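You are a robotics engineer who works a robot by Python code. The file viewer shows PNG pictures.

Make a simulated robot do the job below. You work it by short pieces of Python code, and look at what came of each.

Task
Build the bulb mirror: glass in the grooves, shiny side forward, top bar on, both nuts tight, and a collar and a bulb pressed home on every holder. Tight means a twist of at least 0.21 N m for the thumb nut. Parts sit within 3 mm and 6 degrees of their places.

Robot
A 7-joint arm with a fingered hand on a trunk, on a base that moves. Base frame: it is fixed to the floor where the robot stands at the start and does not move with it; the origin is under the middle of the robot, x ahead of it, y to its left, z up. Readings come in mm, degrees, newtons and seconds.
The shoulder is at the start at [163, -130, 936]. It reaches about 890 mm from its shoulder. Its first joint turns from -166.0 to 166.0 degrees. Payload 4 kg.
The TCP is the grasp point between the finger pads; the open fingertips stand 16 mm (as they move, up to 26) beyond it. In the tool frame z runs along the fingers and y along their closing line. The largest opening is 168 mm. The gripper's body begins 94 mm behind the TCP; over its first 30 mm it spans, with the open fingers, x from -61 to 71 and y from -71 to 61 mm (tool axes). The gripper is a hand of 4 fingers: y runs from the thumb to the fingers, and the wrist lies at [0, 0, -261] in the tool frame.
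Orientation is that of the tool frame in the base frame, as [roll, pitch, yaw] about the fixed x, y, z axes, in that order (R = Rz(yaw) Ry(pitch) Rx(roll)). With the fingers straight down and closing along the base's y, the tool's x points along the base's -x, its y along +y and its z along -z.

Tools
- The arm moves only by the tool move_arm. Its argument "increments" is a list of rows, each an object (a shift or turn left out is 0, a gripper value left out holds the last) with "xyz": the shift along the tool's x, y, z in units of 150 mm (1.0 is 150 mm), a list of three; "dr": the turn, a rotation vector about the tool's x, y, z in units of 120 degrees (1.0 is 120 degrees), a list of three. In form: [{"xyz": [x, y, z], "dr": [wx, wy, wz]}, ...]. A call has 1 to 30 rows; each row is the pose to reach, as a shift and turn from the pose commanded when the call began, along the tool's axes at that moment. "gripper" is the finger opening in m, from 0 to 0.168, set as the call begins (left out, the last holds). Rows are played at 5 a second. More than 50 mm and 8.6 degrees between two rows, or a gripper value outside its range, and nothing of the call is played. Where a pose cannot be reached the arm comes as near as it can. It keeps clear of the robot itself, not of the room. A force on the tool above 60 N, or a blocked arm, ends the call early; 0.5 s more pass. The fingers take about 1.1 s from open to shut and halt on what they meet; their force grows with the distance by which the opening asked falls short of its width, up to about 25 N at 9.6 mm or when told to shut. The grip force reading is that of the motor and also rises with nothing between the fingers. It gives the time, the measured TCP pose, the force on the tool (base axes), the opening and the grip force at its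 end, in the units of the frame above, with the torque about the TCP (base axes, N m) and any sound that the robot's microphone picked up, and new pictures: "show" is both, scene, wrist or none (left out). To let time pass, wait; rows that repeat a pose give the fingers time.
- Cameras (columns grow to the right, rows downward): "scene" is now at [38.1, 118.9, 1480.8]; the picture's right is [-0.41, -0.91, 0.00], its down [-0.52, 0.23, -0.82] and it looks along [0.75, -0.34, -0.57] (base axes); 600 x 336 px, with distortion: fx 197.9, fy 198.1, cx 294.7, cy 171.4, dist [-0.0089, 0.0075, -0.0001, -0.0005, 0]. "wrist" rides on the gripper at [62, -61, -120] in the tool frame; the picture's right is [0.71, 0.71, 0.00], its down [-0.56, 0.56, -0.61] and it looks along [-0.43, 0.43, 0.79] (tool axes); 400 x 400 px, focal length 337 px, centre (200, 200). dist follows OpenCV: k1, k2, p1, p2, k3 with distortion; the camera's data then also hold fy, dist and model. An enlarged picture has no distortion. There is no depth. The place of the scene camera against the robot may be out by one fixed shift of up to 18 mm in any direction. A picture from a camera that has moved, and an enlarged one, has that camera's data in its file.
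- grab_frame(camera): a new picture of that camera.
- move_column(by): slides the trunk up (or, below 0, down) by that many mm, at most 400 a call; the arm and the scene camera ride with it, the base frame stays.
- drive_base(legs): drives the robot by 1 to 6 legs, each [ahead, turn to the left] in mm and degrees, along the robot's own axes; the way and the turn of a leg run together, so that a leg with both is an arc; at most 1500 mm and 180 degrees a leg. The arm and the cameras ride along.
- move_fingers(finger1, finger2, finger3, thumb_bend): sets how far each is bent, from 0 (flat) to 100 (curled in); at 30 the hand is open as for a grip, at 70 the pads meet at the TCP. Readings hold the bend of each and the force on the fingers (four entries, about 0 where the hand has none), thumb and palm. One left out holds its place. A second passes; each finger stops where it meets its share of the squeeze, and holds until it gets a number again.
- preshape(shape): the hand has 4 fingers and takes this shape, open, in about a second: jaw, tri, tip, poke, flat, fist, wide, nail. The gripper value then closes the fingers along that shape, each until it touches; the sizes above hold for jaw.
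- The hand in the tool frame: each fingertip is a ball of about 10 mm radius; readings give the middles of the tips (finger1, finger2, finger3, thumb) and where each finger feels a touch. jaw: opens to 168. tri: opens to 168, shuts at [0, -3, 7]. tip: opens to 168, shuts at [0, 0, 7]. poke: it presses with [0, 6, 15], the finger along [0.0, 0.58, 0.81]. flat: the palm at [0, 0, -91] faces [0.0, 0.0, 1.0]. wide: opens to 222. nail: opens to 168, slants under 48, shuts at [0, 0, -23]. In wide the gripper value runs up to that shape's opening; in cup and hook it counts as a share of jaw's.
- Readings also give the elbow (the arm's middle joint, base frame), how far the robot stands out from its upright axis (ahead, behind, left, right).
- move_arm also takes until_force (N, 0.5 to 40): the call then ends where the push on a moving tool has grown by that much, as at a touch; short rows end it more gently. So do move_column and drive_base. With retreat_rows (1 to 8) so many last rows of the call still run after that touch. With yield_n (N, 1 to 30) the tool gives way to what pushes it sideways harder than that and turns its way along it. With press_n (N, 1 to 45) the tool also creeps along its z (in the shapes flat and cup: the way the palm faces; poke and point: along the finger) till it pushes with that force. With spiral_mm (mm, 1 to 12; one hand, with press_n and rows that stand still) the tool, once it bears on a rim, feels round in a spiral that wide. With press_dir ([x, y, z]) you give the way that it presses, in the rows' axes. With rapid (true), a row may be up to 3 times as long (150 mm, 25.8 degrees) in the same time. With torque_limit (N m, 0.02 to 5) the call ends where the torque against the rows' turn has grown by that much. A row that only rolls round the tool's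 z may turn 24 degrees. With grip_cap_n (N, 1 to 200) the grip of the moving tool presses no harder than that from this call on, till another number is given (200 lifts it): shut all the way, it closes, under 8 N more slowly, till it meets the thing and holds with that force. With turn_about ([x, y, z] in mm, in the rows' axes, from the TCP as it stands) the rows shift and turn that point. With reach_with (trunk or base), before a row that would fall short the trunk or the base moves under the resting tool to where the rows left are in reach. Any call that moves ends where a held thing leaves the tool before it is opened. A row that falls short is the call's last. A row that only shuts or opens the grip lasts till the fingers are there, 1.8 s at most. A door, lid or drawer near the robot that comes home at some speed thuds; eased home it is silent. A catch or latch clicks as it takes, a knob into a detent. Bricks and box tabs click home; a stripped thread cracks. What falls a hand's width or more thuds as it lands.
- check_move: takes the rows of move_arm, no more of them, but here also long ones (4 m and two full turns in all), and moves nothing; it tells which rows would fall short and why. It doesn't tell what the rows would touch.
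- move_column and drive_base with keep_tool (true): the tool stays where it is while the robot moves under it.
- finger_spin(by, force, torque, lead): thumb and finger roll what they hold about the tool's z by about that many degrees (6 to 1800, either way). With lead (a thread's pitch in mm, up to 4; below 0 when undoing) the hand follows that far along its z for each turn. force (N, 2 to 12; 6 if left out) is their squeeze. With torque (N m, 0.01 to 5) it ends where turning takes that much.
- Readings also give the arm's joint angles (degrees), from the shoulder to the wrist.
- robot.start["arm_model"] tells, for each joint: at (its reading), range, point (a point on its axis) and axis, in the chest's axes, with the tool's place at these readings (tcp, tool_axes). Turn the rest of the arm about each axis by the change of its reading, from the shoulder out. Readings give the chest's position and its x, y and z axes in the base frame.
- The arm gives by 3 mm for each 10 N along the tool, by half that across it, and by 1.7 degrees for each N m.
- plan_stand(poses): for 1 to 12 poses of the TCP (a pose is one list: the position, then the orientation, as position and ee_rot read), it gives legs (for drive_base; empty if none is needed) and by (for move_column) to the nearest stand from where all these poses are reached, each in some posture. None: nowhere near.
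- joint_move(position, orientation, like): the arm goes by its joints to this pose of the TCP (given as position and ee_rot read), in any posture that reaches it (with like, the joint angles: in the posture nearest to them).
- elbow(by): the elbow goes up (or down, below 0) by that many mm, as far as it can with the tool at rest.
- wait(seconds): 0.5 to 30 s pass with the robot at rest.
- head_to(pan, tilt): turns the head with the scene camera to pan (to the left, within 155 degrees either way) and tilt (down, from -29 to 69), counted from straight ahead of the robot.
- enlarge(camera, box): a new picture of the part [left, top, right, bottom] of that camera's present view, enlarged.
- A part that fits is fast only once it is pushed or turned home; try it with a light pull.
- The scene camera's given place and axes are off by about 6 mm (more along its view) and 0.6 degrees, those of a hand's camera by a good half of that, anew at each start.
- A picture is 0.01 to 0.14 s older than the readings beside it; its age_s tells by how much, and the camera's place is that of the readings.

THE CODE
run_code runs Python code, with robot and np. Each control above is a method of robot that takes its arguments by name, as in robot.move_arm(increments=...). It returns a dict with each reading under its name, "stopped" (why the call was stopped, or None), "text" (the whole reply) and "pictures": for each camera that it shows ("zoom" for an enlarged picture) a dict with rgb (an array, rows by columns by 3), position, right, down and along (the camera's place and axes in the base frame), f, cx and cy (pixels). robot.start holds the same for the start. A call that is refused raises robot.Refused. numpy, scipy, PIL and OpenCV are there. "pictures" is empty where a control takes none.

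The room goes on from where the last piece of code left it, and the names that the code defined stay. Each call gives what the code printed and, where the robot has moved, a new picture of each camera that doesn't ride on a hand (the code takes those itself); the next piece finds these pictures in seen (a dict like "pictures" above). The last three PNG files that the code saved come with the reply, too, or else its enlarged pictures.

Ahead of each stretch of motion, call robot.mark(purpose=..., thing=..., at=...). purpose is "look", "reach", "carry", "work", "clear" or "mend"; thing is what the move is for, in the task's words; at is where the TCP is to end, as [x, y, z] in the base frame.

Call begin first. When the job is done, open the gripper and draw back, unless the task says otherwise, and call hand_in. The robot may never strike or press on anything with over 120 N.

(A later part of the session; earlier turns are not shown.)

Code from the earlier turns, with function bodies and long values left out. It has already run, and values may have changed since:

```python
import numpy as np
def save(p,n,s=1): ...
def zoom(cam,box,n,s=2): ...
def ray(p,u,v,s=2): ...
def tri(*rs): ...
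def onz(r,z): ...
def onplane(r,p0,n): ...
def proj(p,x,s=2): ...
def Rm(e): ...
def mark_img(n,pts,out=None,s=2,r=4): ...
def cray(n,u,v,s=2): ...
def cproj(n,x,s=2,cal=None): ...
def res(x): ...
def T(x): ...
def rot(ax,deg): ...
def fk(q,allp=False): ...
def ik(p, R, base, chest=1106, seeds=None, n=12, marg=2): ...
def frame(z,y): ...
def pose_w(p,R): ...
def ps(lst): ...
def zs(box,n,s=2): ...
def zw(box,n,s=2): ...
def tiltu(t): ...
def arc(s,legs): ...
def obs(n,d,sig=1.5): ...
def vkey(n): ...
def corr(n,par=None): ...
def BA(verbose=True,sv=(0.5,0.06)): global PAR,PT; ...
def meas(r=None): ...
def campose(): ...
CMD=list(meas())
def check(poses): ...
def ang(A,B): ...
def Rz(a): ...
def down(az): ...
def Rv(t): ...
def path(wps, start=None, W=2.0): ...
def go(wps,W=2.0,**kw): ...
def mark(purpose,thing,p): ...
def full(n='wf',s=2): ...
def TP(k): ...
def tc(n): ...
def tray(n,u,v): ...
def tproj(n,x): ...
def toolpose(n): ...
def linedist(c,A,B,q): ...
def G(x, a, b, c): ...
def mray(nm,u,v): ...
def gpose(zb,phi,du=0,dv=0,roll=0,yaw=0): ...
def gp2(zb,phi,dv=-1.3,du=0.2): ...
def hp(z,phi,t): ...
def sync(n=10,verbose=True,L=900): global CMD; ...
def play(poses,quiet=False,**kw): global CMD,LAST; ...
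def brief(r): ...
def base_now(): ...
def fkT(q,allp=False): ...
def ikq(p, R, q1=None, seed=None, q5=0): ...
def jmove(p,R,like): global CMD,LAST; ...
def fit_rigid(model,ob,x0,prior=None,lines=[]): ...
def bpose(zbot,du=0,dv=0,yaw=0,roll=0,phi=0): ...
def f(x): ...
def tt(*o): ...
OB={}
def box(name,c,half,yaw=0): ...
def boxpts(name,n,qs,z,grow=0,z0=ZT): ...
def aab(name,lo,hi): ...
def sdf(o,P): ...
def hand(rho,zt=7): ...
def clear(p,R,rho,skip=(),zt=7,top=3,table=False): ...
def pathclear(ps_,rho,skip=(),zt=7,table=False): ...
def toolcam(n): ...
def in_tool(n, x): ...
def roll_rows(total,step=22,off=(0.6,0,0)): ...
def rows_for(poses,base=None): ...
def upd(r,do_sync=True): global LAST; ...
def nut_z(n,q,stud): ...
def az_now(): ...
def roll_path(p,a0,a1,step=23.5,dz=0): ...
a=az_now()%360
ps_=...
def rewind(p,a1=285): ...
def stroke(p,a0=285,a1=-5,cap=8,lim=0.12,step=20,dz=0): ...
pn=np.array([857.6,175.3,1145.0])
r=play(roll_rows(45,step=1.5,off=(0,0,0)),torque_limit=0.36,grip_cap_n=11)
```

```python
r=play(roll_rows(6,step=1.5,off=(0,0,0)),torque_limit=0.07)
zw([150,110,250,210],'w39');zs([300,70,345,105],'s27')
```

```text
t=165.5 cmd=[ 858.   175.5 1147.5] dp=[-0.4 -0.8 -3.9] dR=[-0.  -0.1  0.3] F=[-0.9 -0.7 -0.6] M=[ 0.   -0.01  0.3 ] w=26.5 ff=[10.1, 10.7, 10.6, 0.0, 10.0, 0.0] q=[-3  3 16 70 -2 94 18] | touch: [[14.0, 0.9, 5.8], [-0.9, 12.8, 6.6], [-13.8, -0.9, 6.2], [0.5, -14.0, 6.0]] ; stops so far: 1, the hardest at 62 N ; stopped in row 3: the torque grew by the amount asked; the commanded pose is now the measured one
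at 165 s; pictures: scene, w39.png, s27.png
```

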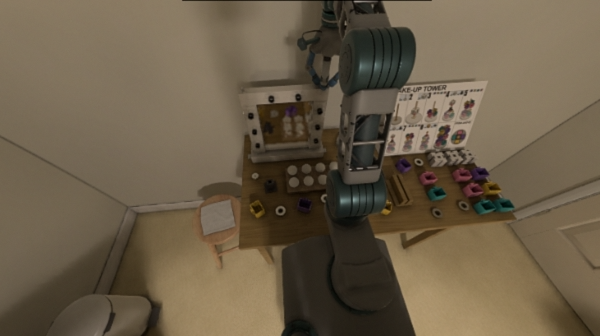

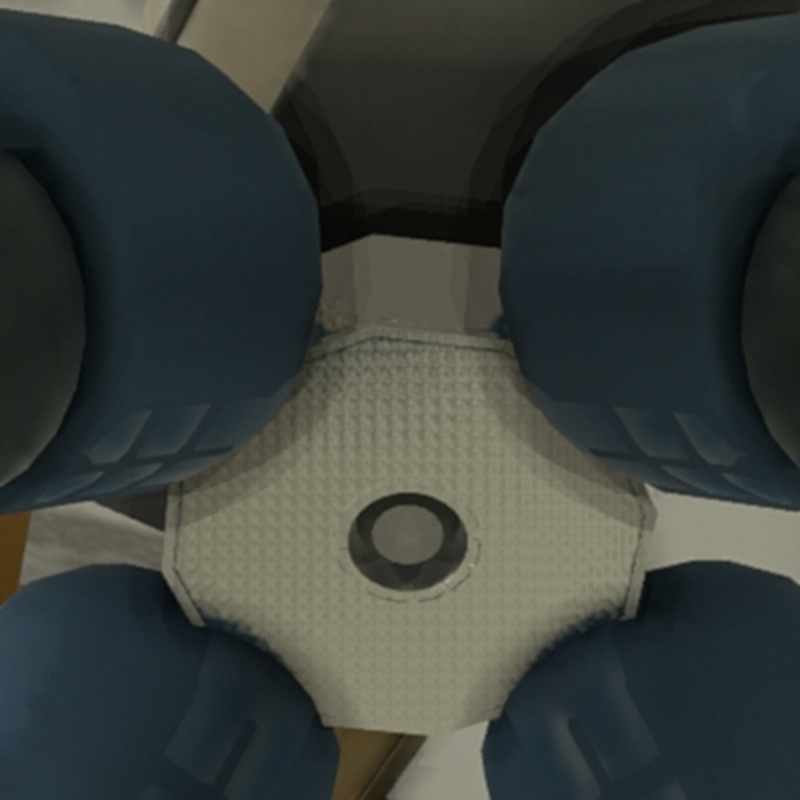

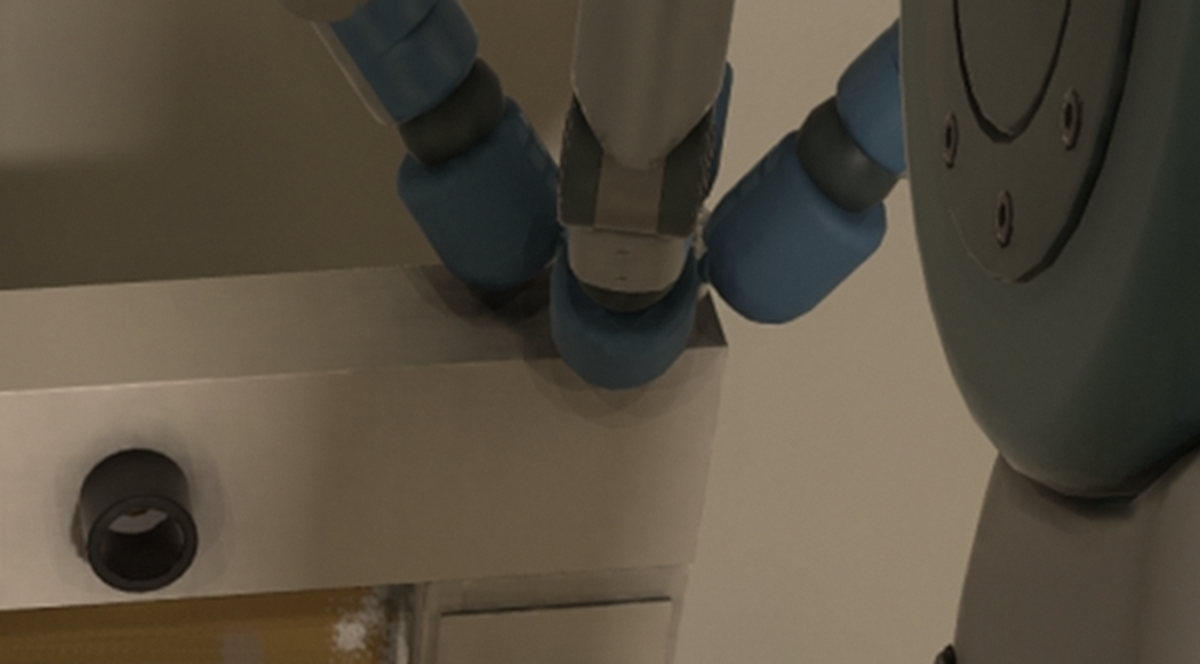

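```python
del OB['nut2'];OB['nutR']=('cyl',np.array([857.6,175.4,1132.6]),14,6,2);aab('bar',[843,160,1081],[873,460,1126.5])
p=CMD[0].copy();R=CMD[1];n1=TP('nut1');RN=down(245)
mark('clear','thumb nut',p+[0,0,30])
r=play([(p,R)],gripper=0.042,quiet=True)
ps_=path([(p+[0,0,30],R,15),([745,300,1170],down(170),45),([735,455,1000],down(225),45),([n1[0],n1[1],845],RN,45)])
print(len(ps_),pathclear(ps_[1:],31),check(ps_).split('\n')[0])
mark('reach','thumb nut',[n1[0],n1[1],798])
r=play(ps_)
full('w40')
```

```text
21 [('nutR', 13.3), ('bar', 18.3), 0] every row is in reach
t=172.5 cmd=[738.5 460.6 845. ] dp=[ 1.6 -1.2  0.8] dR=[-0.3  0.1 -0.1] F=[-0.6  0.2  0.2] M=[ 0.   -0.01  0.  ] w=40.8 ff=[0.1, 0.1, 0.0, 0.0, 0.0, 0.0] q=[-12 -32  33 108   0  39 -67] | stops so far: 1, the hardest at 62 N
at 173 s; pictures: scene, w40.png
```

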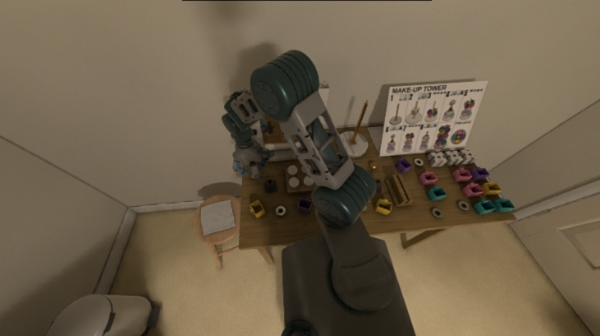

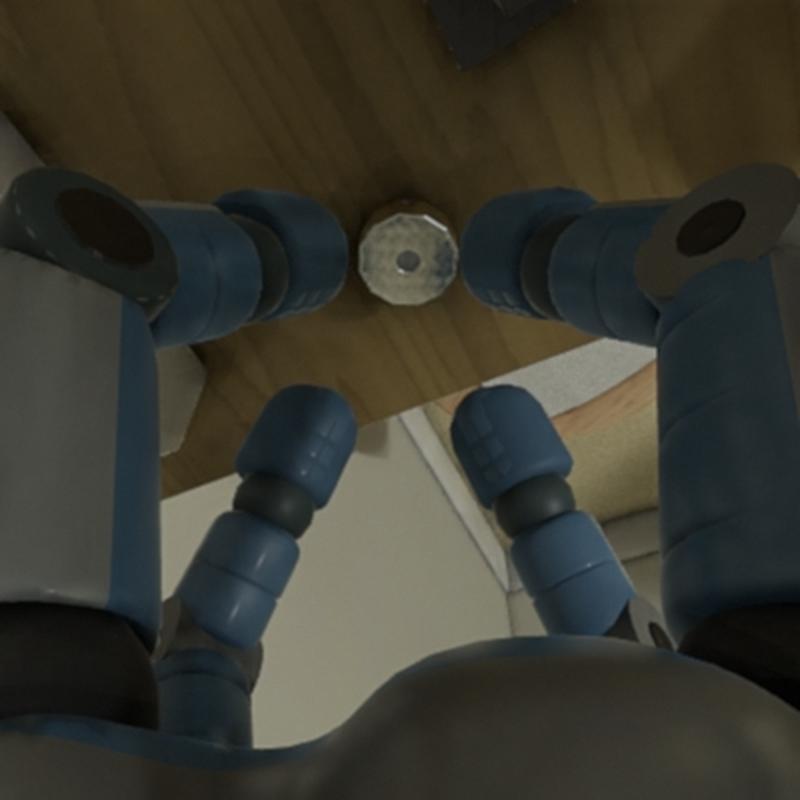

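```python
obs('w40',dict(nut1=(408,261)),1.5)
SD=BA(False,sv=(0.7,0.08));n1=TP('nut1');print(n1,CMD[1]@(in_tool('w40',n1)-[0.6,0,0]))
p=np.array([n1[0]-0.4,n1[1]+0.3,798.5])
r=go([(p+[0,0,4],RN,22),(p,RN,3)],W=1.5)
r=play([(p,RN)]*2,gripper=0.0,grip_cap_n=9);print(r['fingertips'])
sL=TP('studL');mark('carry','thumb nut',[sL[0],sL[1],1148]);del OB['nut1']
ps_=path([(p+[0,0,30],RN,15),([715,450,900],down(250),40),([715,445,1110],down(275),45)])
print(pathclear(ps_,21));r=play(ps_);zw([150,110,250,210],'w41')
if r['width']>20:
    r=upd(robot.drive_base(legs=[[38,0]]));BASE,CH=base_now();print(BASE)
```

```text
[738.23522759 460.59614612 793.9332152 ] [ -1.15950483   1.04048731 -52.70154533]
t=173.9 cmd=[737.8 460.9 798.5] dp=[0.5 0.8 1.4] dR=[-0.3  0.1 -0.1] F=[-0.1 -0.1  1.1] M=[ 0.01 -0.02 -0.02] w=40.8 ff=[0.0, 0.1, 0.0, 0.0, 0.0, 0.0] q=[-12 -32  40 108   0  32 -67] | stops so far: 1, the hardest at 62 N
t=175.2 cmd=[737.8 460.9 798.5] dp=[0.5 0.6 1.4] dR=[-0.3  0.1 -0.1] F=[ 0.9 -0.1 -0.5] M=[ 0.02 -0.02  0.  ] w=22.6 ff=[8.0, 7.9, 8.0, 0.1, 8.4, 0.0] q=[-12 -32  40 108   0  32 -67] | mean force: [-0.06, 0.01, 0.17] ; touch: [[13.3, 0.7, 7.1], [-0.3, 16.0, 6.9], [-14.1, 0.1, 5.9], [1.6, -11.8, 6.2]] ; stops so far: 1, the hardest at 62 N
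[[20.1, -0.1, 7.0], [0.3, 22.3, 5.7], [-21.4, -0.9, 6.5], [0.3, -18.7, 6.0]]
[('base', 21.8), ('blockA', 22.7), 0]
t=177.9 cmd=[ 715.  445. 1110.] dp=[-0.7  1.9 -1. ] dR=[-0.1 -0.1 -0.3] F=[-0.   0.9 -1.2] M=[-0.04 -0.   -0.02] w=22.5 ff=[7.9, 7.9, 8.1, 0.0, 8.1, 0.0] q=[-11 -34   6  90   0  84 -95] | touch: [[13.3, 1.1, 7.3], [-0.5, 16.3, 6.3], [-14.5, 0.6, 6.4], [1.2, -12.0, 5.6]] ; stops so far: 1, the hardest at 62 N
t=179.3 cmd=[ 752.7  445.5 1111.4] dp=[ 0.6 -0.3 -1.6] dR=[-0.1 -0.1 -0. ] F=[-0.1 -0.1 -0.7] M=[-0.02 -0.01  0.01] w=22.7 ff=[8.0, 7.9, 8.2, 0.0, 7.7, 0.0] q=[-11 -35   6  90   0  84 -95] | touch: [[12.3, 1.4, 6.8], [-1.2, 16.4, 6.0], [-15.1, 0.2, 6.2], [0.8, -11.8, 7.2]] ; stops so far: 1, the hardest at 62 N
(np.float64(277.9376143630697), np.float64(170.61750356327903), np.float64(-1.0130453753414954))
at 179 s; pictures: scene, w41.png
```

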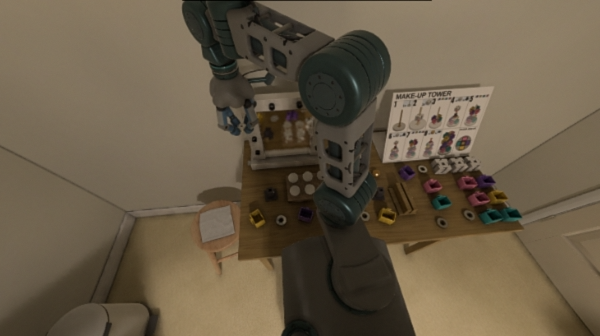

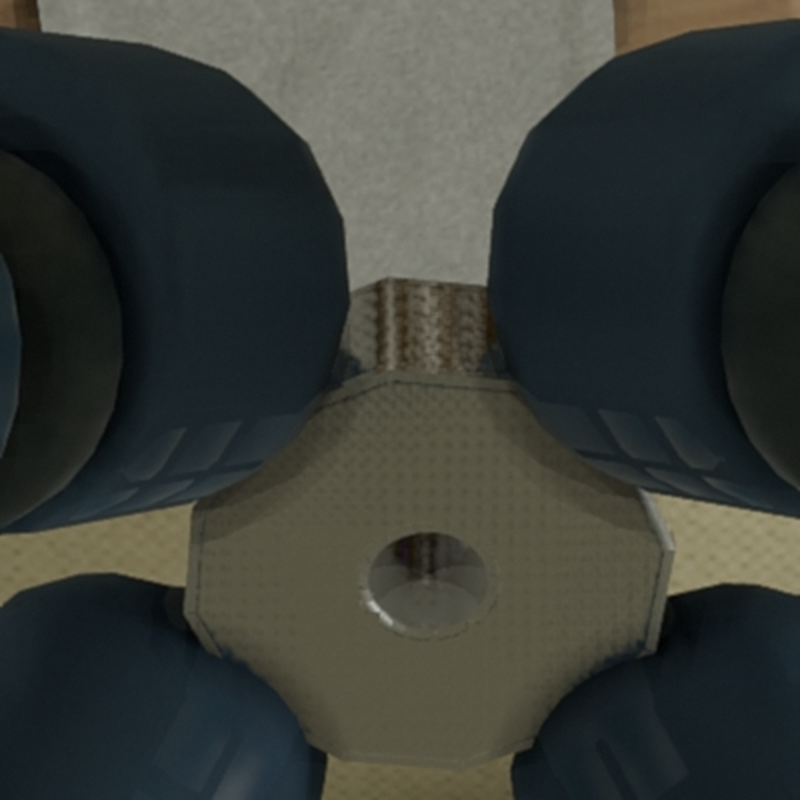

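```python
nt=onz(ray(toolcam('w41'),428,581),4.8);print(nt)
RS=down(285);off=np.array([nt[0]-0.3,nt[1],0])
ph=np.array([sL[0],sL[1],1187])-RS@off
ps_=path([([790,445,1187],RS,40),(ph,RS,30)]);print(pathclear(ps_,21),check(ps_).split('\n')[0])
r=play(ps_)
zw([150,60,250,220],'w42');full('w43');zs([215,50,300,115],'s28')
```

```text
[-0.5  2.3  4.8]
[('bar', 41.0), ('hTL', 60.9), 0] every row is in reach
t=181.1 cmd=[ 859.3  443.6 1187. ] dp=[-0.6  0.9 -0.3] dR=[ 0.2  0.3 -0.3] F=[-0.7 -0.2  0.1] M=[-0.02  0.02 -0.03] w=21.9 ff=[7.7, 8.2, 8.4, 0.0, 7.5, 0.0] q=[ -20  -12   33   36    1  111 -119] | touch: [[13.2, 0.7, 7.2], [-1.0, 15.0, 6.0], [-15.6, 0.3, 7.0], [1.3, -12.7, 6.3]] ; stops so far: 1, the hardest at 62 N
at 181 s; pictures: scene, w42.png, w43.png, s28.png
```

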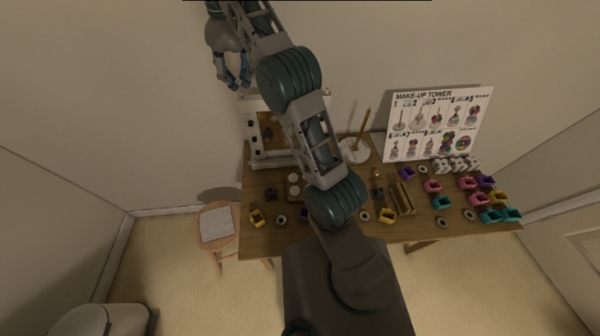

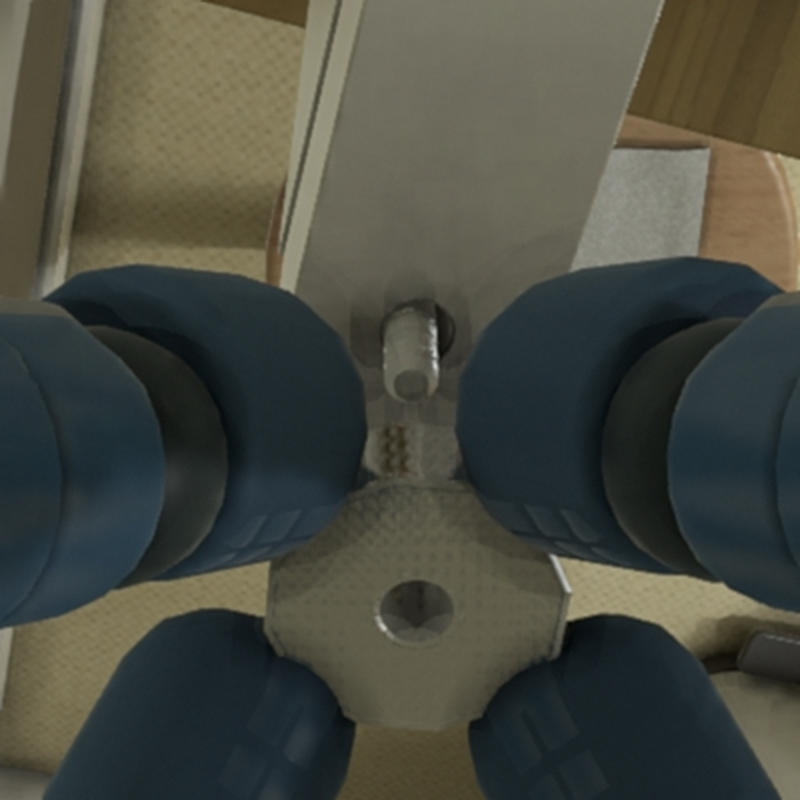

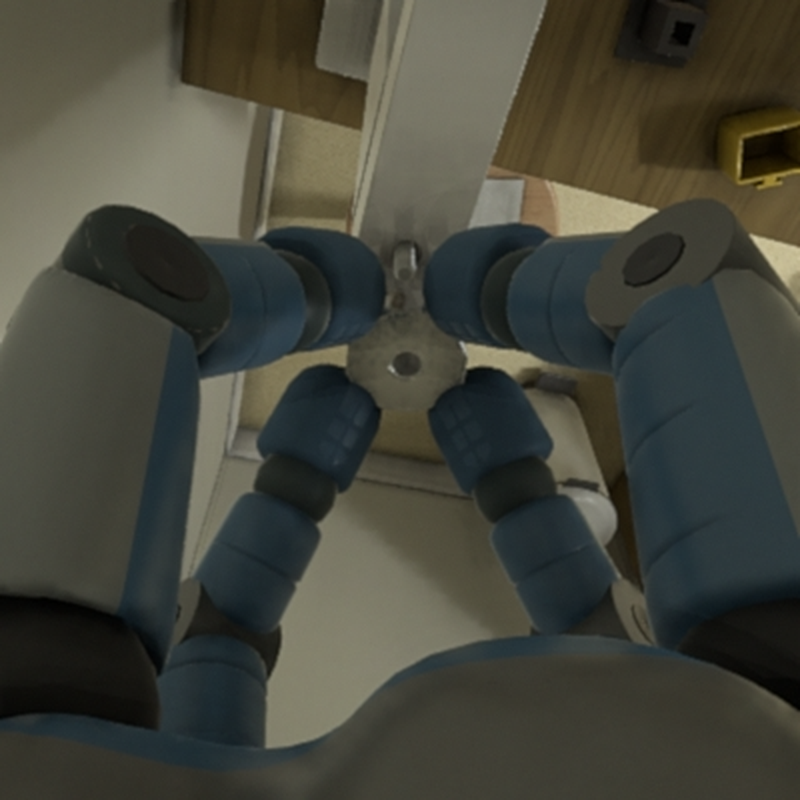

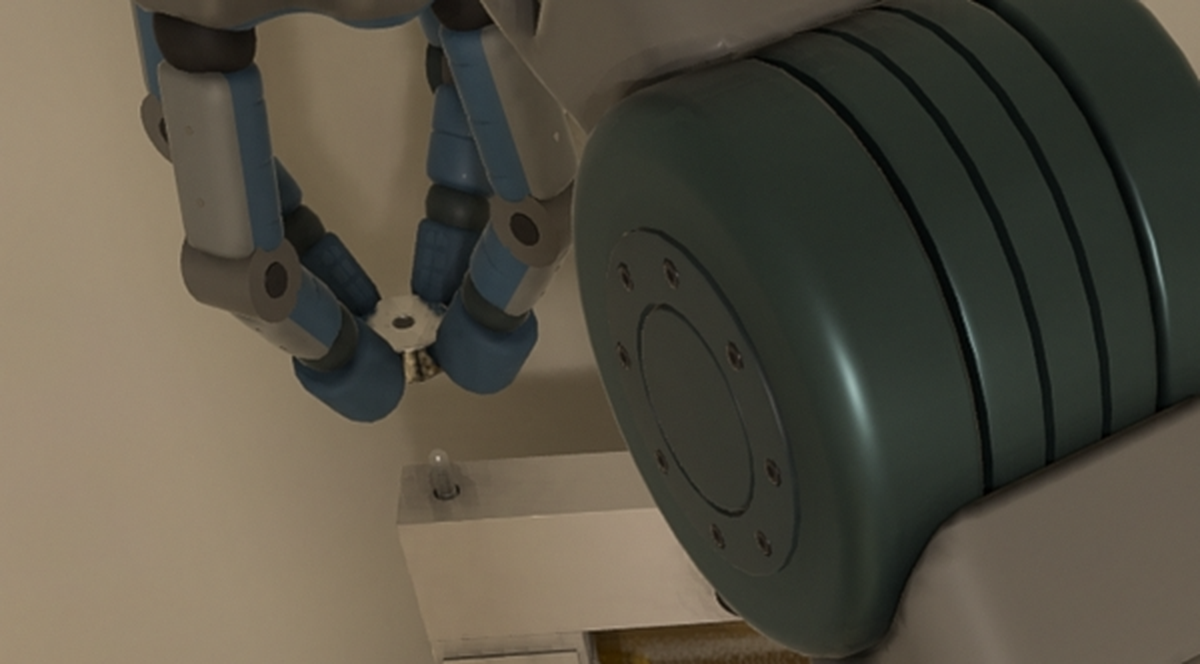

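```python
a,ea=tt(('w42',411,375),('s28',438,458));b,eb=tt(('w42',417,612),('s28',402,321));print(a,ea,b,eb,a-b)
st=onz(ray(toolcam('w42'),411,375),1186.8-1137.3);nt=onz(ray(toolcam('w42'),417,612),4.8);d2=CMD[1]@(st-nt);print(d2)
d=((a-b)+d2)/2
p=CMD[0]+[d[0],d[1],0];R=CMD[1]
r=go([([p[0],p[1],1159],R,12)])
zw([150,110,250,210],'w44');zs([225,70,270,105],'s29')
```

```text
[ 857.5  444.8 1138.2] [0.4 0.4] [ 857.5  444.9 1183.1] [0.6 0.6] [  0.   -0.1 -44.9]
[  0.2830127   -0.50980762 -44.7       ]
t=182.4 cmd=[ 859.5  443.3 1159. ] dp=[0.2 0.6 0.1] dR=[-0.   0.1  0. ] F=[ 0.6 -0.4 -0.7] M=[-0.01 -0.01  0.  ] w=21.9 ff=[7.7, 8.1, 8.6, 0.0, 7.7, 0.0] q=[ -17  -16   28   49    1  103 -119] | touch: [[13.0, 1.4, 6.3], [-0.9, 15.6, 6.2], [-15.6, -0.1, 6.4], [1.4, -12.1, 6.6]] ; stops so far: 1, the hardest at 62 N
at 182 s; pictures: scene, w44.png, s29.png
```

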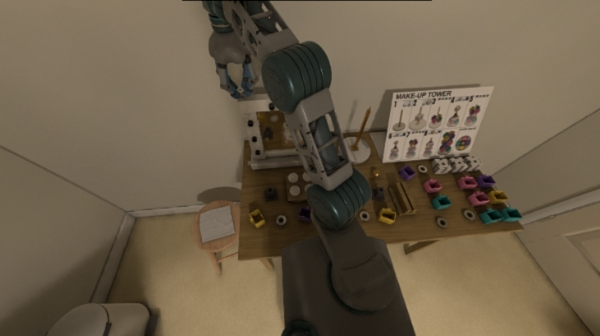

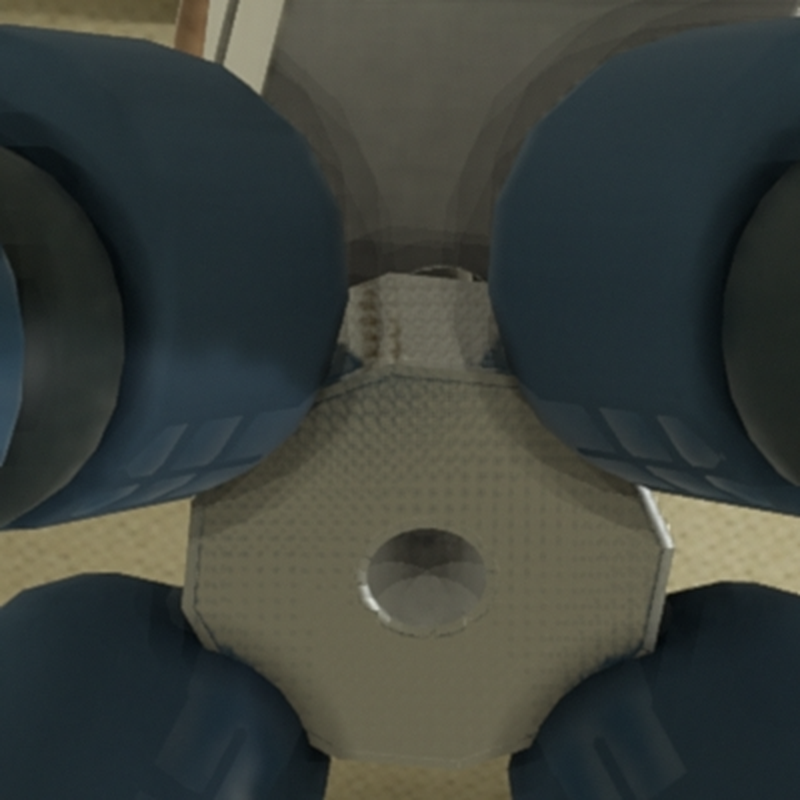

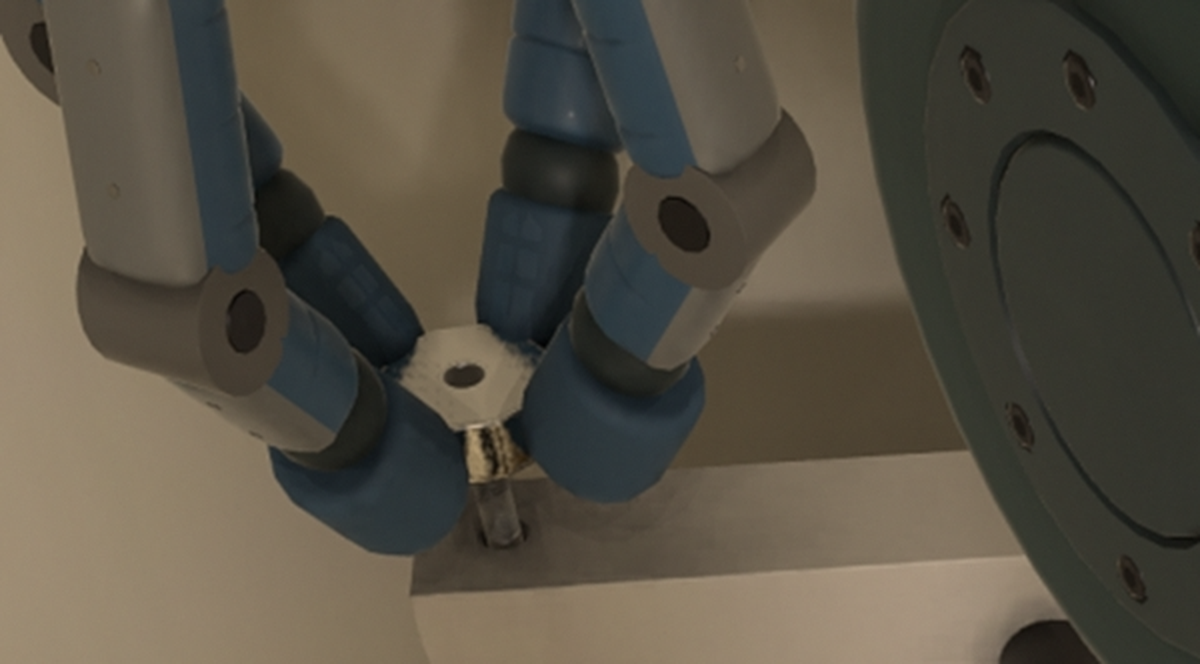

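```python
p=CMD[0].copy();mark('work','thumb nut',[p[0],p[1],1144])
r=play([([p[0],p[1],1157],R),([p[0],p[1],1155.5],R)]+[([p[0],p[1],1155],R)]*5,press_n=3)
zw([150,110,250,210],'w44');zs([225,70,270,105],'s29')
```

```text
t=184.3 cmd=[ 859.   443.4 1147.1] dp=[1.2 0.  0.8] dR=[0.2 0.2 0.3] F=[0.3 2.1 0.1] M=[ 0.02 -0.02  0.  ] w=22.0 ff=[7.3, 8.7, 9.3, 0.0, 8.0, 0.0] q=[ -16  -18   27   53    1  100 -119] | mean force: [-0.17, 0.31, -0.65] ; touch: [[13.5, 0.9, 6.8], [-1.2, 14.4, 6.0], [-15.6, 0.8, 5.0], [0.8, -12.1, 7.3]] ; stops so far: 1, the hardest at 62 N
at 184 s; pictures: scene, w44.png, s29.png
```

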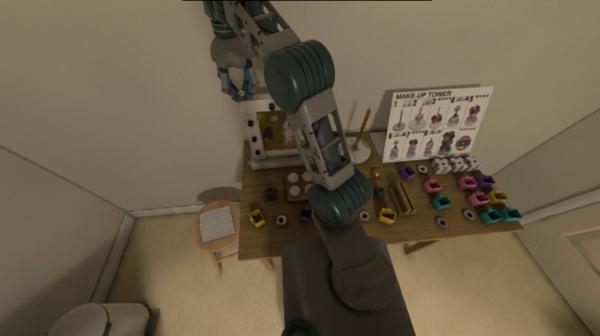

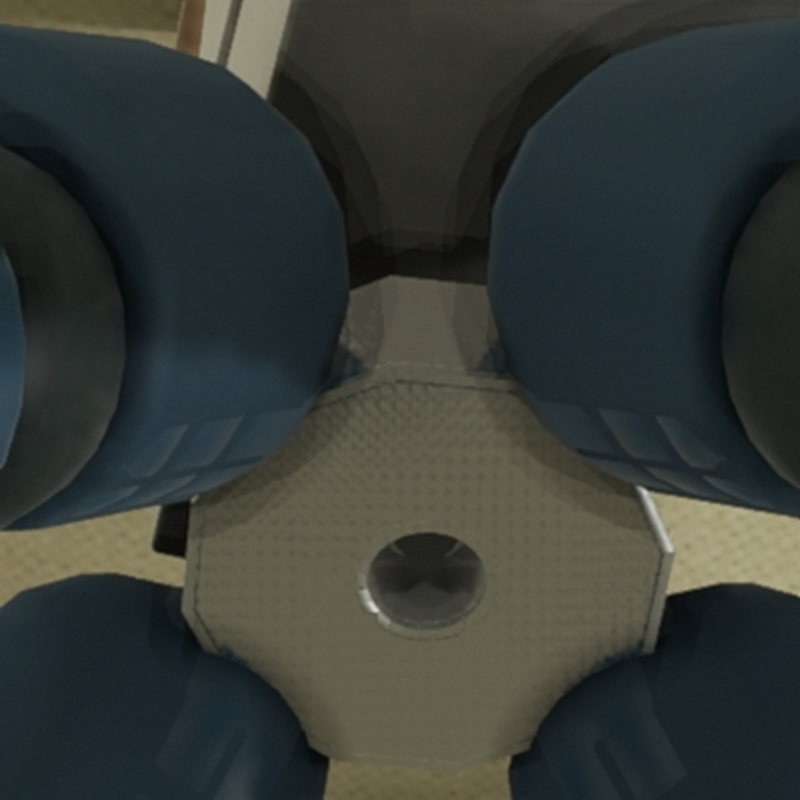

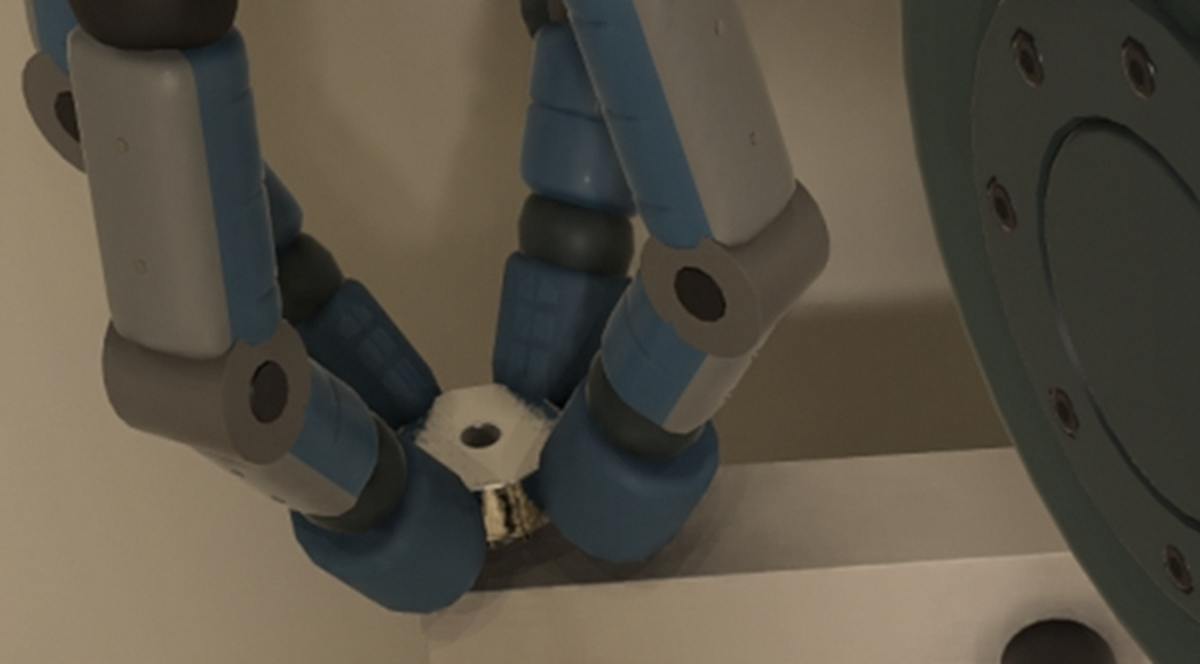

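```python
off=(-0.8,2.0,0)
ps_=roll_rows(290,step=20,off=off)
try:
    print(check(ps_).split('\n')[0]);r=play(ps_,press_n=2.5,torque_limit=0.2)
except robot.Refused as e:
    print(e)
zw([150,110,250,210],'w45')
```

```text
every row is in reach
t=187.8 cmd=[ 859.6  445.8 1145.5] dp=[ 0.2 -0.2  0.5] dR=[-0.   0.  -0.4] F=[-0.   0.6  4.3] M=[-0.11 -0.04  0.02] w=22.4 ff=[8.7, 9.3, 9.6, 0.0, 8.5, 0.0] q=[-47  25  30  49   0 101 162] | touch: [[13.1, 1.2, 7.1], [-1.2, 15.3, 6.0], [-14.8, 0.0, 6.0], [1.0, -11.8, 6.3]] ; stops so far: 1, the hardest at 62 N
at 188 s; pictures: scene, w45.png
```

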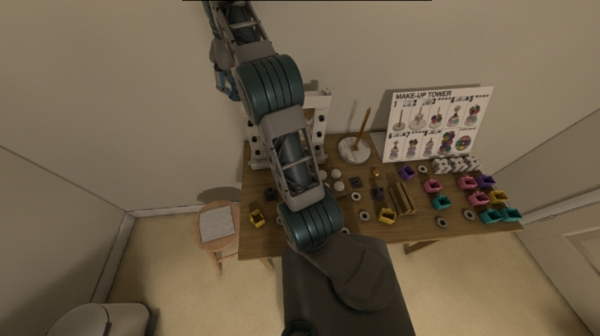

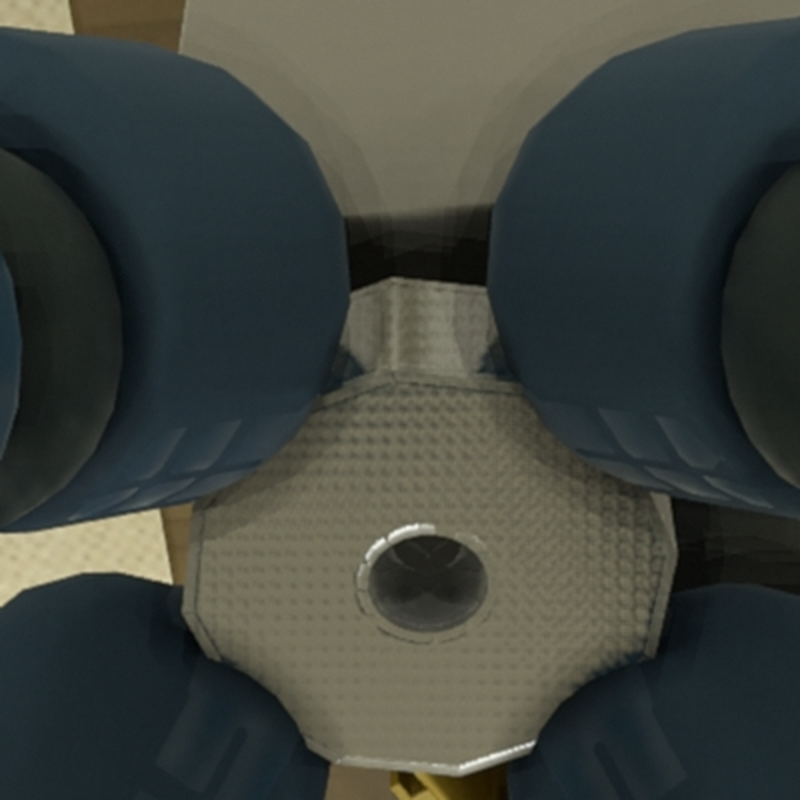

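```python
def stroke(p,a0=295,a1=5,cap=8,lim=0.12,step=20,dz=0):
    r=play([(p,down(a0))],gripper=0.0,grip_cap_n=cap,quiet=True)
    if r['stopped']: brief(r);return r
    r=play(roll_path(p,a0,a1,step=step,dz=dz),torque_limit=lim);return r
def rewind(p,a1=295):
    a0=(az_now()+30)%360-30;up=p+[0,0,7]
    ps_=[(p+[0,0,4],down(a0)),(up,down(a0+6))]+roll_path(up,a0+6,a1-6)+[(p+[0,0,3],down(a1)),(p,down(a1))]
    c=check(ps_).split('\n')[0]
    if 'short' in c: raise Exception(c)
    return play(ps_,gripper=0.040,quiet=True)
for i,z in enumerate([1146.2,1145.6,1145.3,1145.2,1145.2]):
    pn=np.array([857.7,445.1,z])
    r=rewind(pn)
    if r['stopped']: brief(r);break
    r=stroke(pn);zw([150,110,250,210],'w46_%d'%i)
    if r['stopped']: break
```

```text
t=196.3 cmd=[ 857.7  445.1 1146.2] dp=[-0.3 -0.2 -0.7] dR=[ 0.3  0.3 -0.3] F=[-0.6 -0.2 -0.1] M=[-0.    0.01  0.04] w=24.9 ff=[7.3, 8.4, 6.8, 0.0, 6.2, 0.0] q=[-44  20  28  52   2 100 151] | touch: [[14.5, 0.8, 6.8], [-1.5, 13.9, 6.8], [-14.8, -0.7, 6.1], [0.1, -13.5, 6.8]] ; stops so far: 1, the hardest at 62 N
t=204.5 cmd=[ 857.7  445.1 1145.6] dp=[-0.3 -1.1 -0.1] dR=[-0.   0.1 -0.2] F=[-0.2 -0.5 -0.1] M=[-0.03  0.02  0.05] w=22.5 ff=[6.6, 8.9, 7.6, 0.1, 8.0, 0.0] q=[-43  19  28  53   1 100 152] | touch: [[12.7, -1.2, 6.5], [1.5, 13.3, 7.0], [-14.2, 1.1, 6.6], [-1.6, -14.1, 7.2]] ; stops so far: 1, the hardest at 62 N
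t=212.9 cmd=[ 857.7  445.1 1145.3] dp=[ 0.1 -0.3 -0.5] dR=[ 0.3  0.2 -0.2] F=[-1.9 -0.3  0.8] M=[-0.04 -0.01  0.07] w=24.1 ff=[6.8, 7.3, 8.3, 0.0, 7.0, 0.0] q=[-42  18  27  54   2  99 151] | touch: [[12.8, 0.0, 6.6], [-0.6, 14.2, 6.3], [-14.3, -0.5, 6.0], [0.3, -13.7, 6.4]] ; stops so far: 1, the hardest at 62 N
t=221.4 cmd=[ 857.7  445.1 1145.2] dp=[-0.5  0.9 -1.3] dR=[ 0.1  0.2 -0.4] F=[ 0.1  2.2 -0.4] M=[-0.01 -0.    0.05] w=24.0 ff=[6.6, 5.7, 7.9, 0.0, 7.6, 0.0] q=[-41  17  27  54   2  99 152] | touch: [[14.4, 1.6, 7.1], [-1.1, 13.9, 6.2], [-13.9, -1.3, 7.3], [0.8, -13.2, 6.0]] ; stops so far: 1, the hardest at 62 N
t=228.8 cmd=[ 857.6  444.9 1146.7] dp=[-0.6 -0.1 -0.7] dR=[-0.1  0.  -0. ] F=[-0.4 -1.2 -0.1] M=[-0.01 -0.   -0.21] w=22.3 ff=[7.3, 7.2, 7.5, 0.0, 8.5, 0.1] q=[-20 -12  26  56  -1  99  -9] | touch: [[14.3, 0.3, 6.5], [0.0, 13.6, 6.2], [-12.8, -0.5, 6.7], [0.2, -13.0, 8.0]] ; stops so far: 1, the hardest at 62 N ; stopped in row 8: the torque grew by the amount asked; the commanded pose is now the measured one
at 229 s; pictures: scene, w46_2.png, w46_3.png, w46_4.png
```

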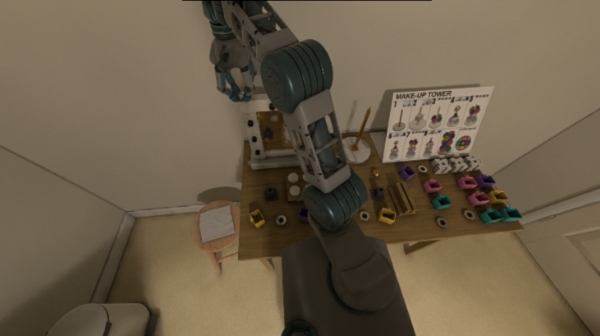

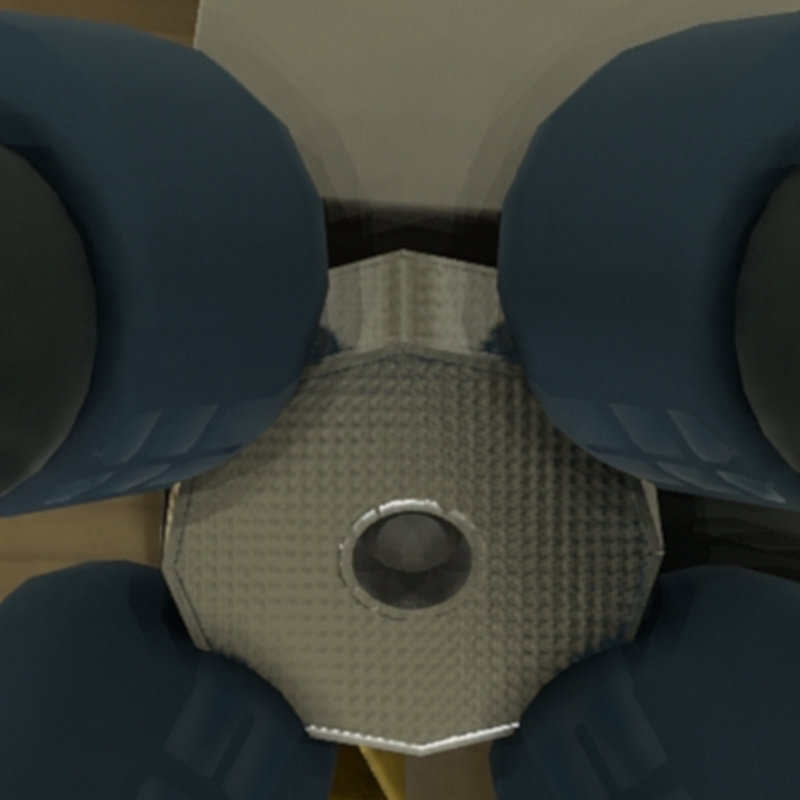

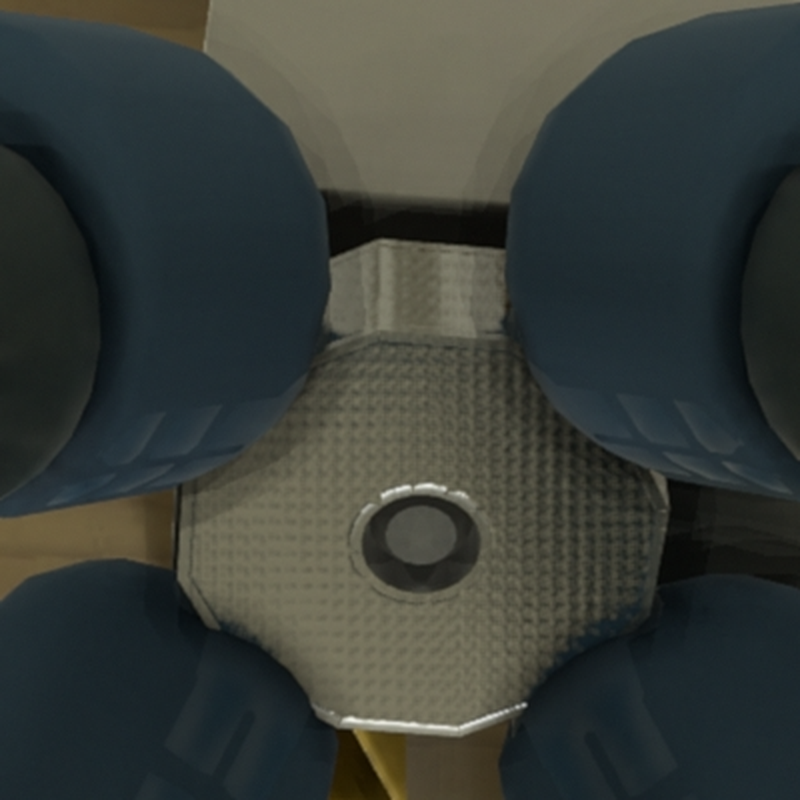

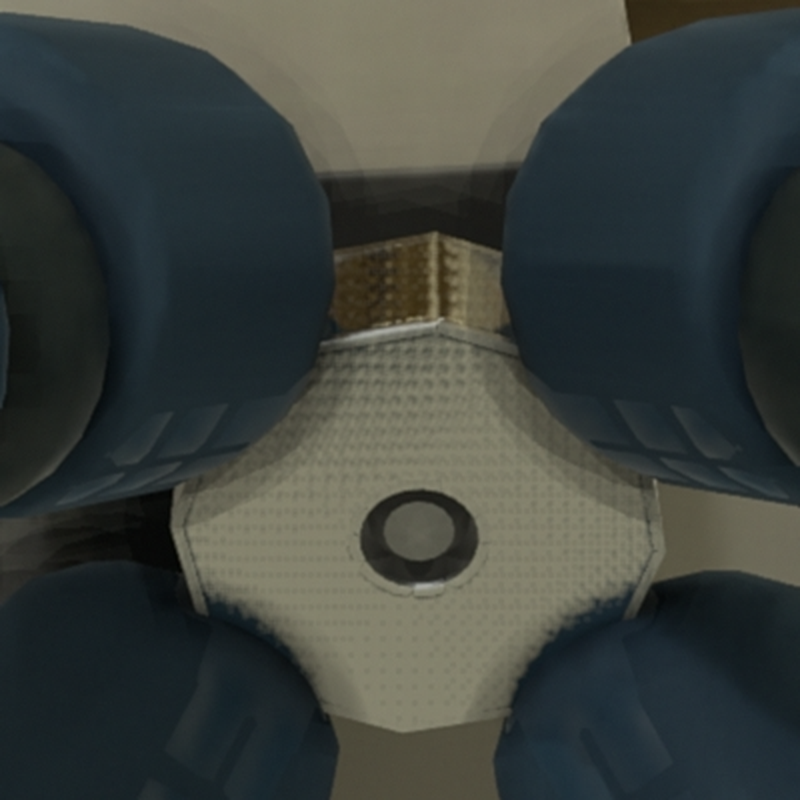

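```python
r=play(roll_rows(45,step=1.5,off=(0,0,0)),torque_limit=0.48,grip_cap_n=11)
print(az_now());zw([150,110,250,210],'w47')
```

```text
t=235.8 cmd=[ 857.6  444.9 1146.7] dp=[-0.9  0.2 -0.2] dR=[-0.1  0.1  0.9] F=[-1.7 -0.  -1. ] M=[-0.01 -0.01  0.42] w=22.4 ff=[11.7, 11.7, 9.6, 0.0, 11.2, 0.0] q=[-26  -4  25  56  -1  98  32] | touch: [[14.3, -0.2, 6.0], [-0.7, 14.3, 5.9], [-14.1, 0.0, 7.3], [0.5, -13.4, 7.3]] ; stops so far: 1, the hardest at 62 N
131.70495492030224
at 236 s; pictures: scene, w47.png
```

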